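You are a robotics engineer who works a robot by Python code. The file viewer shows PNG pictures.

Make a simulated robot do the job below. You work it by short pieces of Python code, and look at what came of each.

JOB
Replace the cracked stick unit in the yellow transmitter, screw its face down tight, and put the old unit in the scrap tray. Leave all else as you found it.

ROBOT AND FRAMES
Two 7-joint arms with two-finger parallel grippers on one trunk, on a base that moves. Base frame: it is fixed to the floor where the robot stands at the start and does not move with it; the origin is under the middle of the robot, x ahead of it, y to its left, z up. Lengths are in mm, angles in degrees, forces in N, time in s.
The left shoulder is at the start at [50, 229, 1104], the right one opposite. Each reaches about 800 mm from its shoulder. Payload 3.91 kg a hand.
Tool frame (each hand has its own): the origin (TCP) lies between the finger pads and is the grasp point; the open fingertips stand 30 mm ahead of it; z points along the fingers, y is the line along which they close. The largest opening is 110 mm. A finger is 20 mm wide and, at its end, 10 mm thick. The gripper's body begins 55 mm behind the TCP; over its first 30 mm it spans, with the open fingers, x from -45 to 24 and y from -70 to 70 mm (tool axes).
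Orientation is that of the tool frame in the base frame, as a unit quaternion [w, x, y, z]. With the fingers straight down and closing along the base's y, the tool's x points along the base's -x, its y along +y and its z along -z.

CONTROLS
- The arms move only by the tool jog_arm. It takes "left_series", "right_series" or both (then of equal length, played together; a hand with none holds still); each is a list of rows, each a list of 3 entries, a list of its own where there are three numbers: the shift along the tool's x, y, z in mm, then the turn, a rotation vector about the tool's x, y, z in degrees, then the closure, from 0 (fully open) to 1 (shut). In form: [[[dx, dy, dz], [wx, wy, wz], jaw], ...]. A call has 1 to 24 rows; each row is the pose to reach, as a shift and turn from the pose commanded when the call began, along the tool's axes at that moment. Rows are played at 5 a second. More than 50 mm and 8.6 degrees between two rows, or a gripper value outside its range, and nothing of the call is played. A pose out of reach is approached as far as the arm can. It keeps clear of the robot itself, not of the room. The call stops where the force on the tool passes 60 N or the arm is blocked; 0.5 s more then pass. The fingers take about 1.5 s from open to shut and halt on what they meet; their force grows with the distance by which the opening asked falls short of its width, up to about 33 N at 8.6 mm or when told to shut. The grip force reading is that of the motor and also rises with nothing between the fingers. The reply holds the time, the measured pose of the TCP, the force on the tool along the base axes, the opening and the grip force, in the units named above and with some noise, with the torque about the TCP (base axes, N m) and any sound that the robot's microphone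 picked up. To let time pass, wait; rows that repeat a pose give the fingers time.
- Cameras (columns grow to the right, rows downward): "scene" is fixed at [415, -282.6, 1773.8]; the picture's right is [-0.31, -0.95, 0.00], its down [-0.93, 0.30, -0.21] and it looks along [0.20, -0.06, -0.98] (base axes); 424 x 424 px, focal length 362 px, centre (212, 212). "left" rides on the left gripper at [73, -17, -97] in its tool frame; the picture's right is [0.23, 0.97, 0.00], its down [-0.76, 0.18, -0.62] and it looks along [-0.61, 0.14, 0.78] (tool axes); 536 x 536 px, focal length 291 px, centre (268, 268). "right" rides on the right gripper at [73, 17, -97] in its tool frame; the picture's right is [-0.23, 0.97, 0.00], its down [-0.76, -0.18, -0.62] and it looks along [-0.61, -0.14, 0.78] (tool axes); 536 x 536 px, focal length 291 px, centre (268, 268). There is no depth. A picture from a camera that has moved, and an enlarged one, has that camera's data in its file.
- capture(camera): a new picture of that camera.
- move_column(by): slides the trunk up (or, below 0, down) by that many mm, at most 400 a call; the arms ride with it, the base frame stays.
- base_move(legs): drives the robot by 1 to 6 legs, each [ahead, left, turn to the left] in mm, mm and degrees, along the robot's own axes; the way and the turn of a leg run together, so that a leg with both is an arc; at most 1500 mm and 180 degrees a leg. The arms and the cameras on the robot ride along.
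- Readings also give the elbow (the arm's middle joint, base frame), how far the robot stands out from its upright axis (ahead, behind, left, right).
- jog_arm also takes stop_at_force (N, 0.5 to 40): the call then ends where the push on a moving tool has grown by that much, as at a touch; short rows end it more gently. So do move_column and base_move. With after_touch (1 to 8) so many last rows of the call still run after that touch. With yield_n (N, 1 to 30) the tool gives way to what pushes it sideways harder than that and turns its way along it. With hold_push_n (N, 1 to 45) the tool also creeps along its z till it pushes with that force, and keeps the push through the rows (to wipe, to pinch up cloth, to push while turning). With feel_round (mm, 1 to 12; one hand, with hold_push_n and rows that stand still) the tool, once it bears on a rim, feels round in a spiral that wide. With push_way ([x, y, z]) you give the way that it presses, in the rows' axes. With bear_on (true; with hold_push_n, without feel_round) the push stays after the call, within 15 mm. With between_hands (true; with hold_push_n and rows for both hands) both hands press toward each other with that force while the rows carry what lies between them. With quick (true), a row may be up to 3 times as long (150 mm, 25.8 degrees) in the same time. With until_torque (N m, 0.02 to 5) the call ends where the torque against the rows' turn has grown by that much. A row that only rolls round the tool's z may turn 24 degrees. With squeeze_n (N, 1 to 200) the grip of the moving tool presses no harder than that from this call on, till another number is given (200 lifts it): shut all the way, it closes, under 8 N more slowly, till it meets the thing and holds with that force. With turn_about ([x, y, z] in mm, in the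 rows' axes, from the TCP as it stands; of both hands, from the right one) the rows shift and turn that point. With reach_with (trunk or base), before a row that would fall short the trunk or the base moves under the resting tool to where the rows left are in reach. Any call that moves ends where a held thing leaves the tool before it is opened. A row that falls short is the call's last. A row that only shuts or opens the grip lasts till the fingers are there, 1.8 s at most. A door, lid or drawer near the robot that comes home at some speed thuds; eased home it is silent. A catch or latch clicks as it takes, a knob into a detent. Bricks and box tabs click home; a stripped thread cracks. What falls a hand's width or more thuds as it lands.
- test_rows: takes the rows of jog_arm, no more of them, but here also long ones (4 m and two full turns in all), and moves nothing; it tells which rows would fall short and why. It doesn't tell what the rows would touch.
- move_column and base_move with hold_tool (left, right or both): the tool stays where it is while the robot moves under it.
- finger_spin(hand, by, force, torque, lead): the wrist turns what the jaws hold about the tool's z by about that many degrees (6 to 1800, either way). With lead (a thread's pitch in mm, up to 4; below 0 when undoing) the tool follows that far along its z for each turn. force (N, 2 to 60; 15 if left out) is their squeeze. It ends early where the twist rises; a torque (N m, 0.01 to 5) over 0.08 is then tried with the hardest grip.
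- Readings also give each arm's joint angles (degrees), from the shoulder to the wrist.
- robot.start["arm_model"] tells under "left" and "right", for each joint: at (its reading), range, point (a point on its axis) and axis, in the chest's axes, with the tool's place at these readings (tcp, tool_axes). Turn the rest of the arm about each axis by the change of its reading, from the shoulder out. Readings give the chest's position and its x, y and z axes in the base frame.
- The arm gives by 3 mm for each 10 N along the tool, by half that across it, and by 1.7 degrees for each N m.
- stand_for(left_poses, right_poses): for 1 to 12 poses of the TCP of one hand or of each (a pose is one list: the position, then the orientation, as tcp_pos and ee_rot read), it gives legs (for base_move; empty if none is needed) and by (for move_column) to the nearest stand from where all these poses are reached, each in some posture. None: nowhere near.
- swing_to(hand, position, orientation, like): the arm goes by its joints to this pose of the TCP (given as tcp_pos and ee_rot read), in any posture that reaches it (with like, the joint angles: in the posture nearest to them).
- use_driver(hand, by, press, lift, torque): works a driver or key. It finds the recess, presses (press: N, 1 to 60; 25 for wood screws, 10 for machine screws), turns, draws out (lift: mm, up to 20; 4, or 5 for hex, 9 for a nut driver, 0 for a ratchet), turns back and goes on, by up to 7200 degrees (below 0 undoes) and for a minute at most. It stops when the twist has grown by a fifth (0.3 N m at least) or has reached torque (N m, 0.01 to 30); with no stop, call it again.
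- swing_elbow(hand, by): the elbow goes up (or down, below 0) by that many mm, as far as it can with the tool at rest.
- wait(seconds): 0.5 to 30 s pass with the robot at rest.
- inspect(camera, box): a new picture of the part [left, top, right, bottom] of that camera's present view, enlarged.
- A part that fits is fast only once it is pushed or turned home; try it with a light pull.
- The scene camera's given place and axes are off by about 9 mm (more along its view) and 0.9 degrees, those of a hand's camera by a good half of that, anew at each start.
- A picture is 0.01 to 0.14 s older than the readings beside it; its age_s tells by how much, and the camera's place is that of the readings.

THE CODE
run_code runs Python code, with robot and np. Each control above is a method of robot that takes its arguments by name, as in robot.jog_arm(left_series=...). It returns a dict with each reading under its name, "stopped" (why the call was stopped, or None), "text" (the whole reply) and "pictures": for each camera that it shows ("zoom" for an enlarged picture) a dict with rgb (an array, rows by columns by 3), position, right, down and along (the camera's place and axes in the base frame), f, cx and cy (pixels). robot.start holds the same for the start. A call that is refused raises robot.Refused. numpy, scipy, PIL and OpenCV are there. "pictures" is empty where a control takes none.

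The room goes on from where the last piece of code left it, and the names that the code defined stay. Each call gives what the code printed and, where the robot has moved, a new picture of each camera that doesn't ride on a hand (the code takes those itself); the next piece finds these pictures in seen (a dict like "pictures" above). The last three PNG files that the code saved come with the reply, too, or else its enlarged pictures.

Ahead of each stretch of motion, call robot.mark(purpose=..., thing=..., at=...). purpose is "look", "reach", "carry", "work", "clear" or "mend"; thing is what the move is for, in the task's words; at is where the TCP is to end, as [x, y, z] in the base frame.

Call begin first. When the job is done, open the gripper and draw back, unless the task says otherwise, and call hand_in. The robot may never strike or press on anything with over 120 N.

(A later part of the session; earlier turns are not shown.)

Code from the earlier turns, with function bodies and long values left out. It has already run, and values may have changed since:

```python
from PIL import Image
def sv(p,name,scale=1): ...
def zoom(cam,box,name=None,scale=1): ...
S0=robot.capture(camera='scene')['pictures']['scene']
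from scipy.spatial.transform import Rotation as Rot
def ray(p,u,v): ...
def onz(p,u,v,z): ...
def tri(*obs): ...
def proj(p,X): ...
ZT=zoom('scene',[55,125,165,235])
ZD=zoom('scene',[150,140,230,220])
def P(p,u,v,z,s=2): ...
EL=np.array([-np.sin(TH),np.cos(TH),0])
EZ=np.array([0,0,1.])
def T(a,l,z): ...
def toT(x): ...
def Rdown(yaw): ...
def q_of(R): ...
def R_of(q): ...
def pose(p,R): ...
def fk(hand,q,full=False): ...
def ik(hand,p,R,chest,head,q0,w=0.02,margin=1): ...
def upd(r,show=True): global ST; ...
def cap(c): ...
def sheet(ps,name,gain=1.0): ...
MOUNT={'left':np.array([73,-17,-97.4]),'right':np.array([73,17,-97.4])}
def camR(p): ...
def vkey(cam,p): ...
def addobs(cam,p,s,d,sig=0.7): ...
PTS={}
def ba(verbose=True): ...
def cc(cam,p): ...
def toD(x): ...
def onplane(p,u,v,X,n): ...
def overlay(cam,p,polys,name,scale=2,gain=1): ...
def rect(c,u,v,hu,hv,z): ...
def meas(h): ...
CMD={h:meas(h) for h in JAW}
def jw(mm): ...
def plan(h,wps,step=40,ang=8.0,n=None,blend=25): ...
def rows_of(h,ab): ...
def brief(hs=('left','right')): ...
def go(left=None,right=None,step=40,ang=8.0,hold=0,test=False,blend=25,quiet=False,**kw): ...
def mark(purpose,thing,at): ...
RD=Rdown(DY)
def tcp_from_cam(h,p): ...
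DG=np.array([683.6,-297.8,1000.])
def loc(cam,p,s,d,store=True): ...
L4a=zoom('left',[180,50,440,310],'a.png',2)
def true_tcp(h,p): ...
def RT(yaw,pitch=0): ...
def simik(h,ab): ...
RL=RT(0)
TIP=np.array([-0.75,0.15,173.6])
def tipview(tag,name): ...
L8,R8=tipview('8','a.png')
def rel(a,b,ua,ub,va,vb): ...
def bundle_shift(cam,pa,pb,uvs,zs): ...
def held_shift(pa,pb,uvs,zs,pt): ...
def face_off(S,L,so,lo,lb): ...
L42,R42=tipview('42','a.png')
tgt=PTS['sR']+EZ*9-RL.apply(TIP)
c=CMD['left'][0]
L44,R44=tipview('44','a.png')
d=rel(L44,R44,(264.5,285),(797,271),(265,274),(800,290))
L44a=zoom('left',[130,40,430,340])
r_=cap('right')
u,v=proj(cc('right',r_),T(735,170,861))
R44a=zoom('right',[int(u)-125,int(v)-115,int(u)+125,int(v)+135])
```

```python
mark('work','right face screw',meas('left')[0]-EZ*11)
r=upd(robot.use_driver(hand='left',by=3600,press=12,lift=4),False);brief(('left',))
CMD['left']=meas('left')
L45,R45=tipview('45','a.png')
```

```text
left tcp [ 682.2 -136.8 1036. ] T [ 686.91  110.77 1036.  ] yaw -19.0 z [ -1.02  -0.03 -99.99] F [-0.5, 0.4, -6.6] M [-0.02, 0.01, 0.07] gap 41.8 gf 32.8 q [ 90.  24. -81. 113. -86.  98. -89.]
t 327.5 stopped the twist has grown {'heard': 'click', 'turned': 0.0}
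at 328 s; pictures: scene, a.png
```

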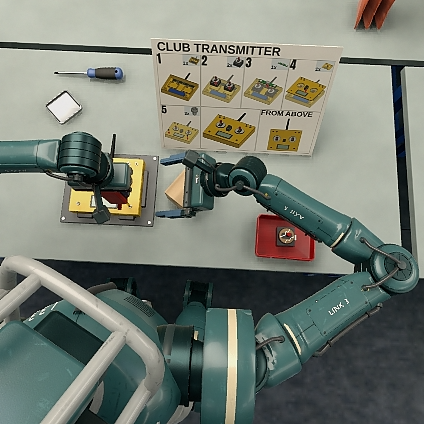

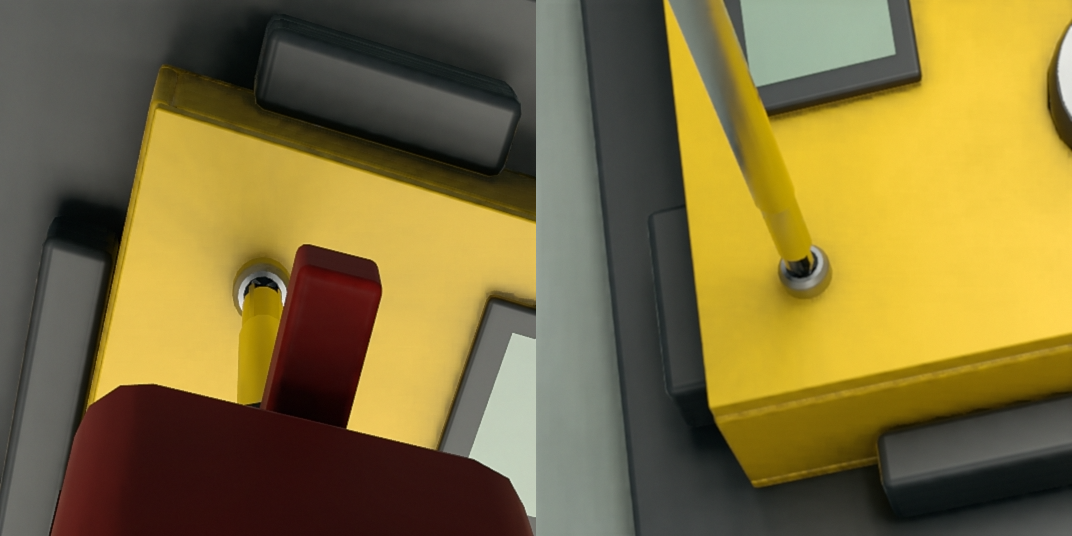

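```python
c,R=CMD['left']
mark('clear','right face screw',c+EZ*12)
R2=R*Rot.from_euler('z',-1.5,degrees=True)
go(left=[(c+EZ*0.3,R2,1),(c+EZ*4,R2,1)],step=2,ang=1.5,blend=0.5)
L46,R46=tipview('46','a.png')
```

```text
left tcp [ 682.7 -137.1 1041.7] T [ 687.48  110.67 1041.7 ] yaw -17.6 z [ -1.02  -0.04 -99.99] F [0.0, -0.1, -2.7] M [0.0, 0.02, -0.06] gap 41.8 gf 32.8 q [ 90.  24. -81. 112. -86.  98. -88.]
t 328.4 stopped None {"left joints allow a turn about the tool's z of": [80.0, -260.0]}
at 328 s; pictures: scene, a.png
```

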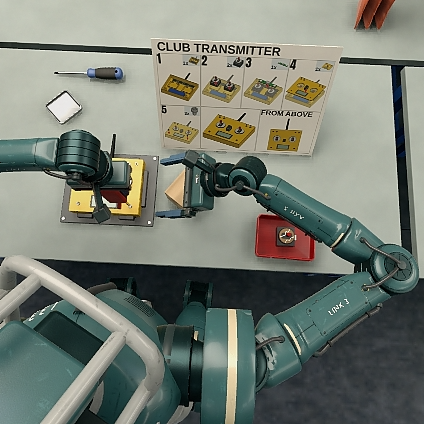

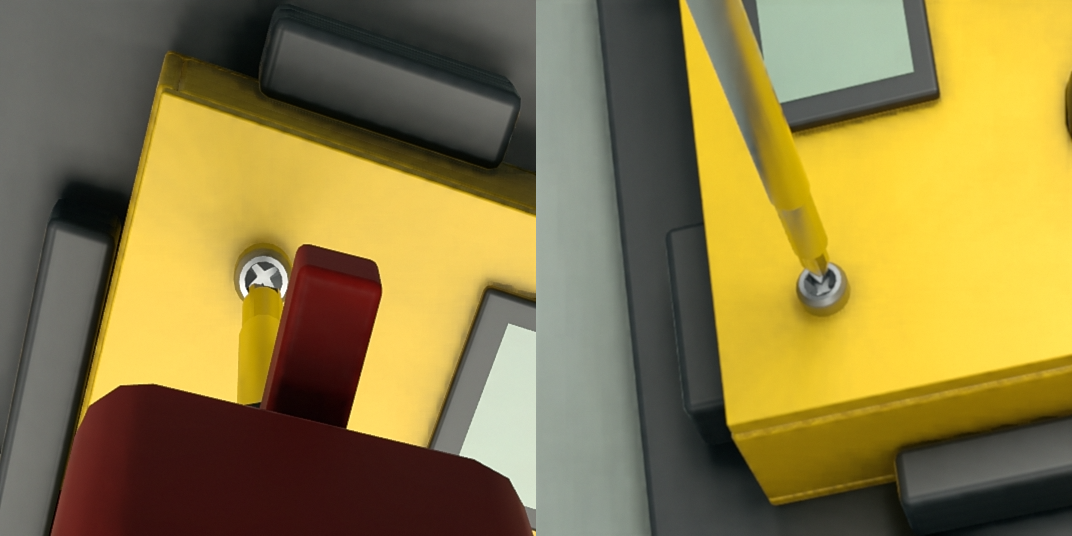

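```python
rel(L46,R46,(263,276),(822,283),(162,94),(731,427))
rel(L8,R8,(259,270),(810,281),(144,87),(712,418))
c=CMD['left'][0]
mark('carry','electric driver',DG)
go(left=[(c+EZ*50,RT(8),1)],step=18)
r_=cap('right');out=[]
for n in('sL','sR'):
    u,v=proj(cc('right',r_),PTS[n]);out.append(zoom('right',[int(u)-30,int(v)-30,int(u)+30,int(v)+30]))
sheet(out,'a.png')
l_=cap('left');out2=[]
for n in('sL','sR'):
    u,v=proj(cc('left',l_),PTS[n]);out2.append(zoom('left',[int(u)-35,int(v)-35,int(u)+35,int(v)+35]))
sheet(out2,'b.png')
```

```text
first [688.41 109.47 864.75] [0.65, 0.65] second [669.2   88.61 860.89] [1.0, 1.0] diff(a,l,z) [19.21 20.86  3.86]
first [688.46 109.22 867.2 ] [0.04, 0.04] second [668.6   87.58 863.31] [0.14, 0.14] diff(a,l,z) [19.86 21.64  3.89]
left tcp [ 682.6 -136.3 1091.1] T [ 687.11  111.38 1091.1 ] yaw -12.6 z [   0.75   -0.49 -100.  ] F [0.6, 0.9, -3.6] M [0.0, 0.02, -0.01] gap 41.8 gf 33.3 q [ 99.  23. -80. 111. -78.  99. -83.]
t 329.5 stopped None {"left joints allow a turn about the tool's z of": [90.0, -300.0]}
at 329 s; pictures: scene, a.png, b.png
```

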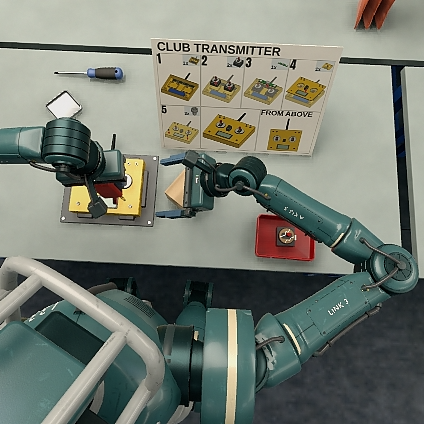

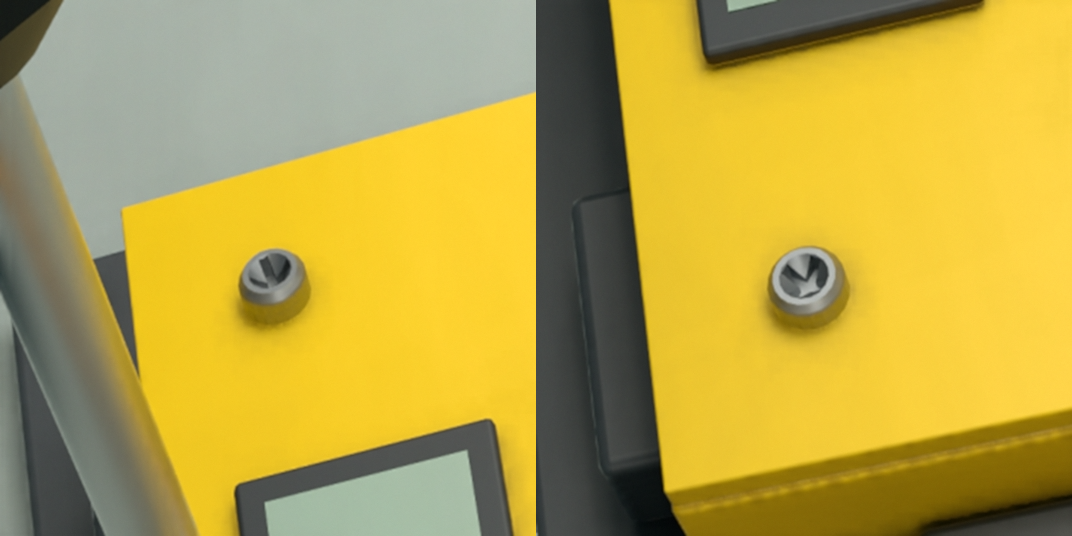

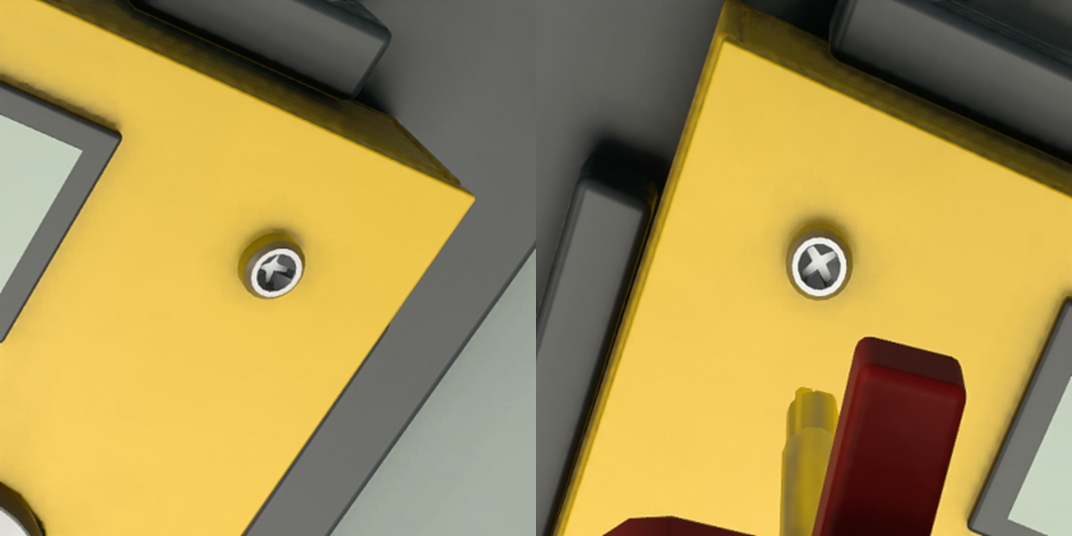

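```python
tgt=PTS['hole']+EZ*7-RD.apply(TIP)
ov=tgt.copy();ov[2]=1093
lw=[(ov,RD,1),(tgt,RD,1)];rw=[(T(690,-290,1060),RT(-90,45),0)]
A=go(left=lw,right=rw,step=28,ang=6,test=True,blend=8)
for (pl,Rl,_),(pr,Rr,_) in zip(A['left'],A['right']): print(Rl.inv().apply(pr+Rr.apply(MOUNT['right'])-pl).round(),Rl.inv().apply(pr+Rr.apply([0,0,30])-pl).round())
mark('carry','electric driver',DG)
go(left=lw,right=rw,step=28,ang=6,blend=8)
L47,R47=tipview('47','a.png')
```

```text
11 rows: every row is in reach
[  10. -172.  -43.] [  13. -107.   89.]
[  33. -176.  -48.] [  31. -113.   86.]
[  56. -178.  -53.] [  51. -118.   82.]
[  80. -177.  -57.] [  71. -120.   79.]
[ 104. -174.  -61.] [  92. -119.   75.]
[ 128. -168.  -66.] [ 113. -116.   72.]
[ 152. -159.  -70.] [ 134. -111.   68.]
[ 175. -147.  -75.] [ 155. -102.   65.]
[ 197. -133.  -79.] [175. -91.  61.]
[ 218. -119.  -86.] [195. -81.  55.]
[ 237. -131. -110.] [216. -94.  32.]
left tcp [ 683.7 -297.1 1068.8] T [ 744.45  -38.85 1068.8 ] yaw 32.6 z [  -0.14   -0.25 -100.  ] F [0.5, 0.1, -3.3] M [-0.03, -0.03, 0.01] gap 41.8 gf 33.6 q [100.  -5. -87.  74. -81.  94. -46.]
right tcp [ 543.7 -513.3 1059.7] T [ 689.03 -290.39 1059.7 ] yaw -110.7 z [ 25.13  66.28 -70.54] F [-0.2, 0.1, -0.2] M [-0.01, 0.01, 0.01] gap 109.5 gf 0.1 q [ 69.  90. -67. 102. -45.  83. -80.]
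t 332.4 stopped None {"left joints allow a turn about the tool's z of": [120.0, -220.0], "right joints allow a turn about the tool's z of": [250.0, -90.0]}
at 332 s; pictures: scene, a.png
```

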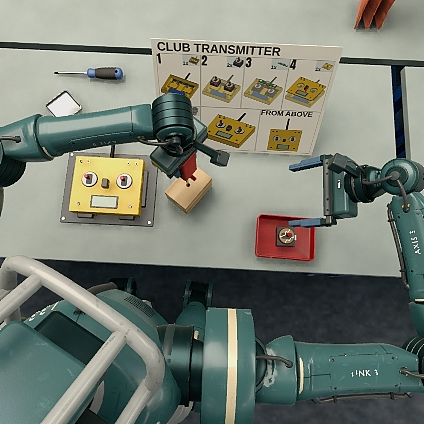

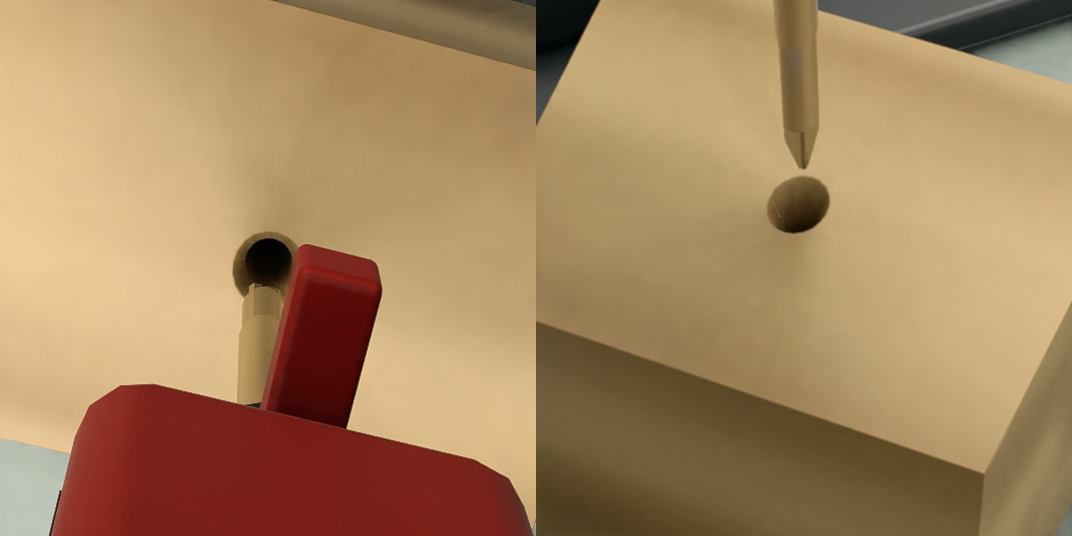

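```python
d=rel(L47,R47,(264.5,285),(804,168),(267,268),(798.5,204.5))
c=CMD['left'][0]-np.array([d[0],d[1],0]);e=c.copy();e[2]=996.5
go(left=[(c-EZ*4,RD,1),(e,RD,1)],step=4.5,blend=1,stop_at_force=6)
L48=zoom('left',[180,50,440,310]);sheet([L4a,L48],'a.png');sv(cap('right'),'b.png',1.5)
```

```text
first [744.99 -40.03 897.75] [0.97, 0.97] second [744.   -40.6  891.73] [1.29, 1.29] diff(a,l,z) [0.99 0.57 6.02]
left tcp [ 683.1 -298.1 1000.1] T [ 744.24  -40.   1000.1 ] yaw 32.5 z [   0.08    0.44 -100.  ] F [-0.2, -0.5, -2.4] M [0.01, -0.02, 0.01] gap 41.8 gf 33.2 q [ 93.  -6. -92.  76. -86.  89. -46.]
t 336.7 stopped stopped in row 17 (left hand): the force on the tool changed by as much as was asked; the commanded pose now lies on the row's line, as far along as the tool got {"left joints allow a turn about the tool's z of": [120.0, -220.0], 'stopped in row 17 (left hand)': "the force on the tool changed by as much as was asked; the commanded pose now lies on the row's line, as far along as the tool got"}
at 337 s; pictures: scene, a.png, b.png
```

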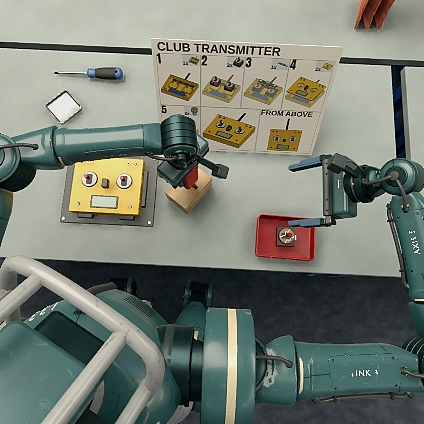

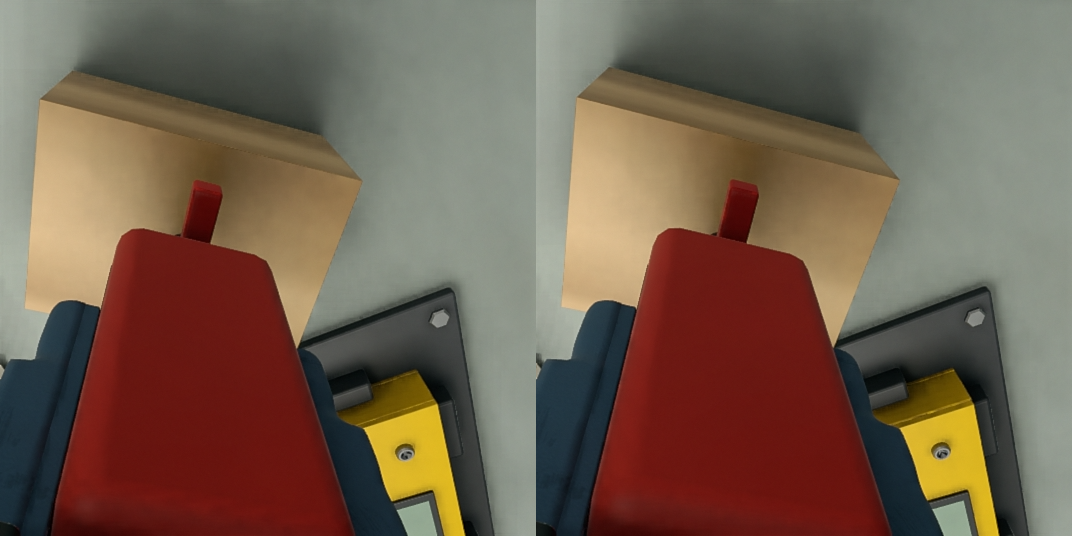

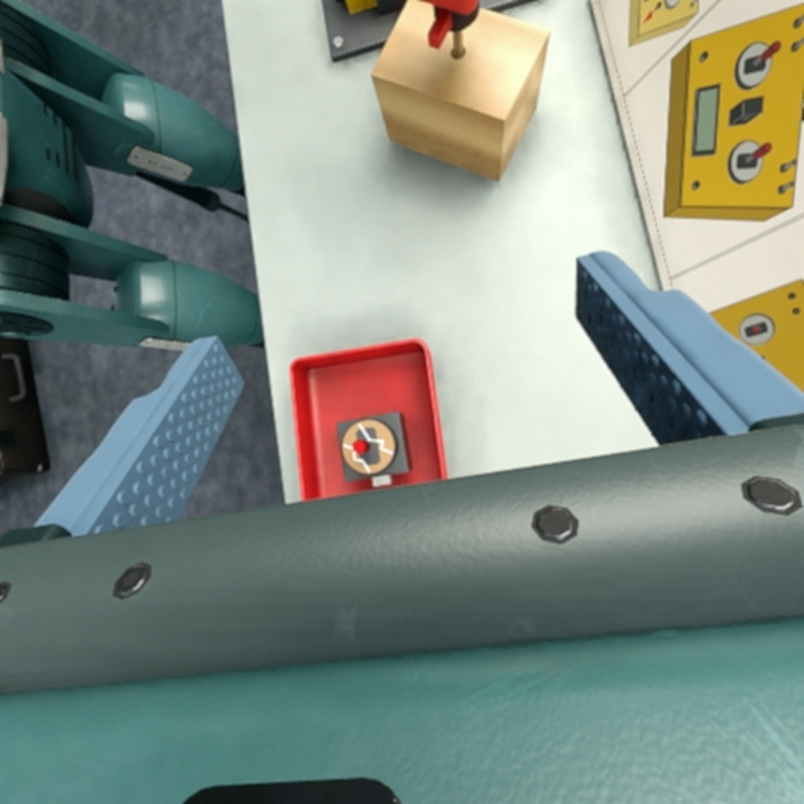

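```python
c=CMD['left'][0]
END=T(770,70,1150)
mark('clear','electric driver',END)
go(left=[(None,None,jw(62))],quiet=True)
go(left=[(c+EZ*105,None,jw(85)),(END,RT(35),0)],step=28,blend=12)
brief(('right',))
S49=zoom('scene',[55,125,165,235]);D49=zoom('scene',[150,140,230,220]);T49=zoom('scene',[245,195,325,275]);A49=cap('scene')
def big(ps,name,s=1.4):
    im=Image.fromarray(np.hstack([np.asarray(p['rgb']).astype('uint8') for p in ps]));im.resize((int(im.width*s),int(im.height*s)),Image.LANCZOS).save(name)
big([ZT,S49],'a.png');big([ZD,D49,T49],'b.png',1);big([S0,A49],'c.png')
```

```text
left tcp [ 744.5 -203.7 1150.3] T [ 768.69   69.93 1150.3 ] yaw 14.8 z [  -0.15   -0.42 -100.  ] F [0.1, 0.7, -0.1] M [0.01, 0.0, -0.01] gap 110.1 gf 0.1 q [107.  12. -84.  83. -74. 102. -71.]
t 339.6 stopped None {"left joints allow a turn about the tool's z of": [100.0, -280.0]}
right tcp [ 544.5 -513.8 1060.5] T [ 689.95 -290.57 1060.5 ] yaw -110.7 z [ 25.13  66.28 -70.54] F [-0.2, 0.4, -0.6] M [-0.01, -0.03, 0.01] gap 109.5 gf 0.1 q [ 69.  90. -67. 102. -45.  83. -80.]
t 339.6 stopped None {"left joints allow a turn about the tool's z of": [100.0, -280.0]}
at 340 s; pictures: scene, a.png, b.png, c.png
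```

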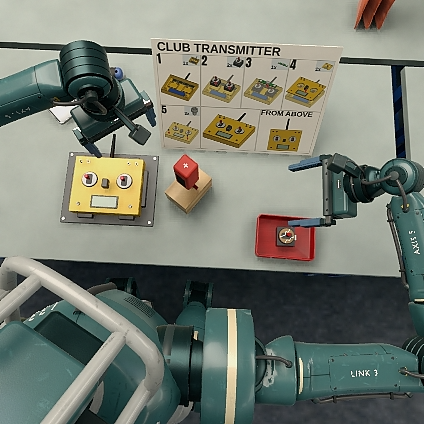

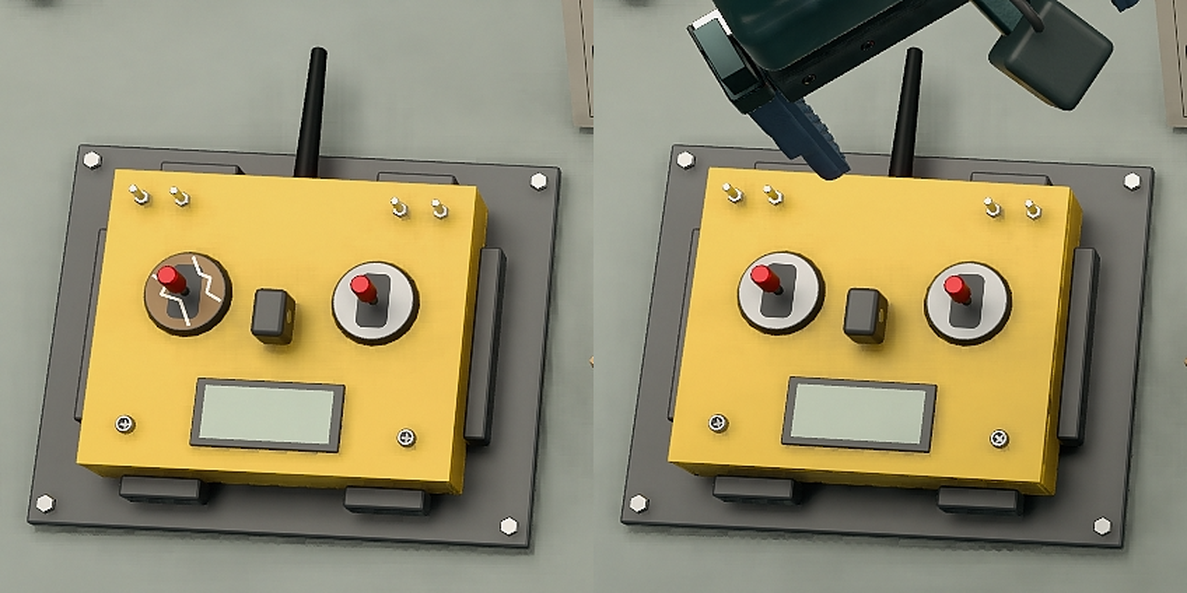

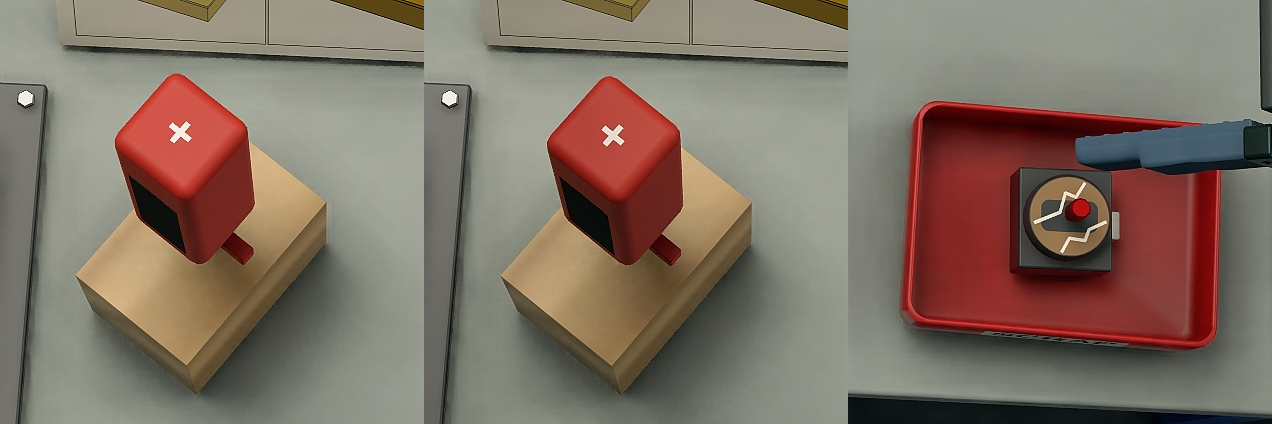

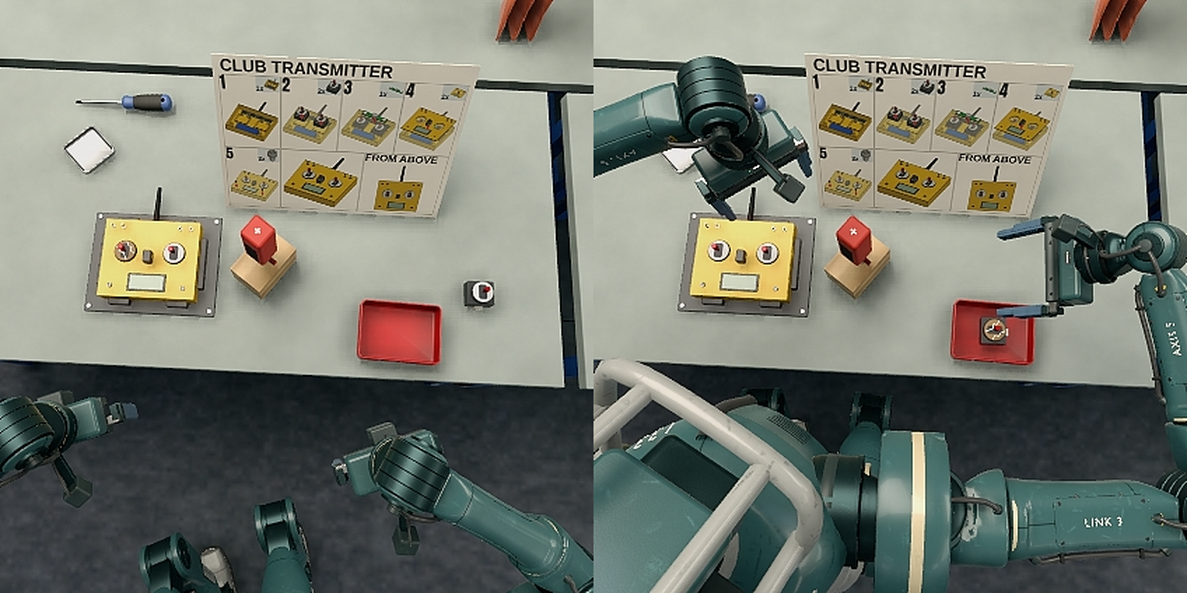

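Request:
hand_in()

```text
Handed in.
```

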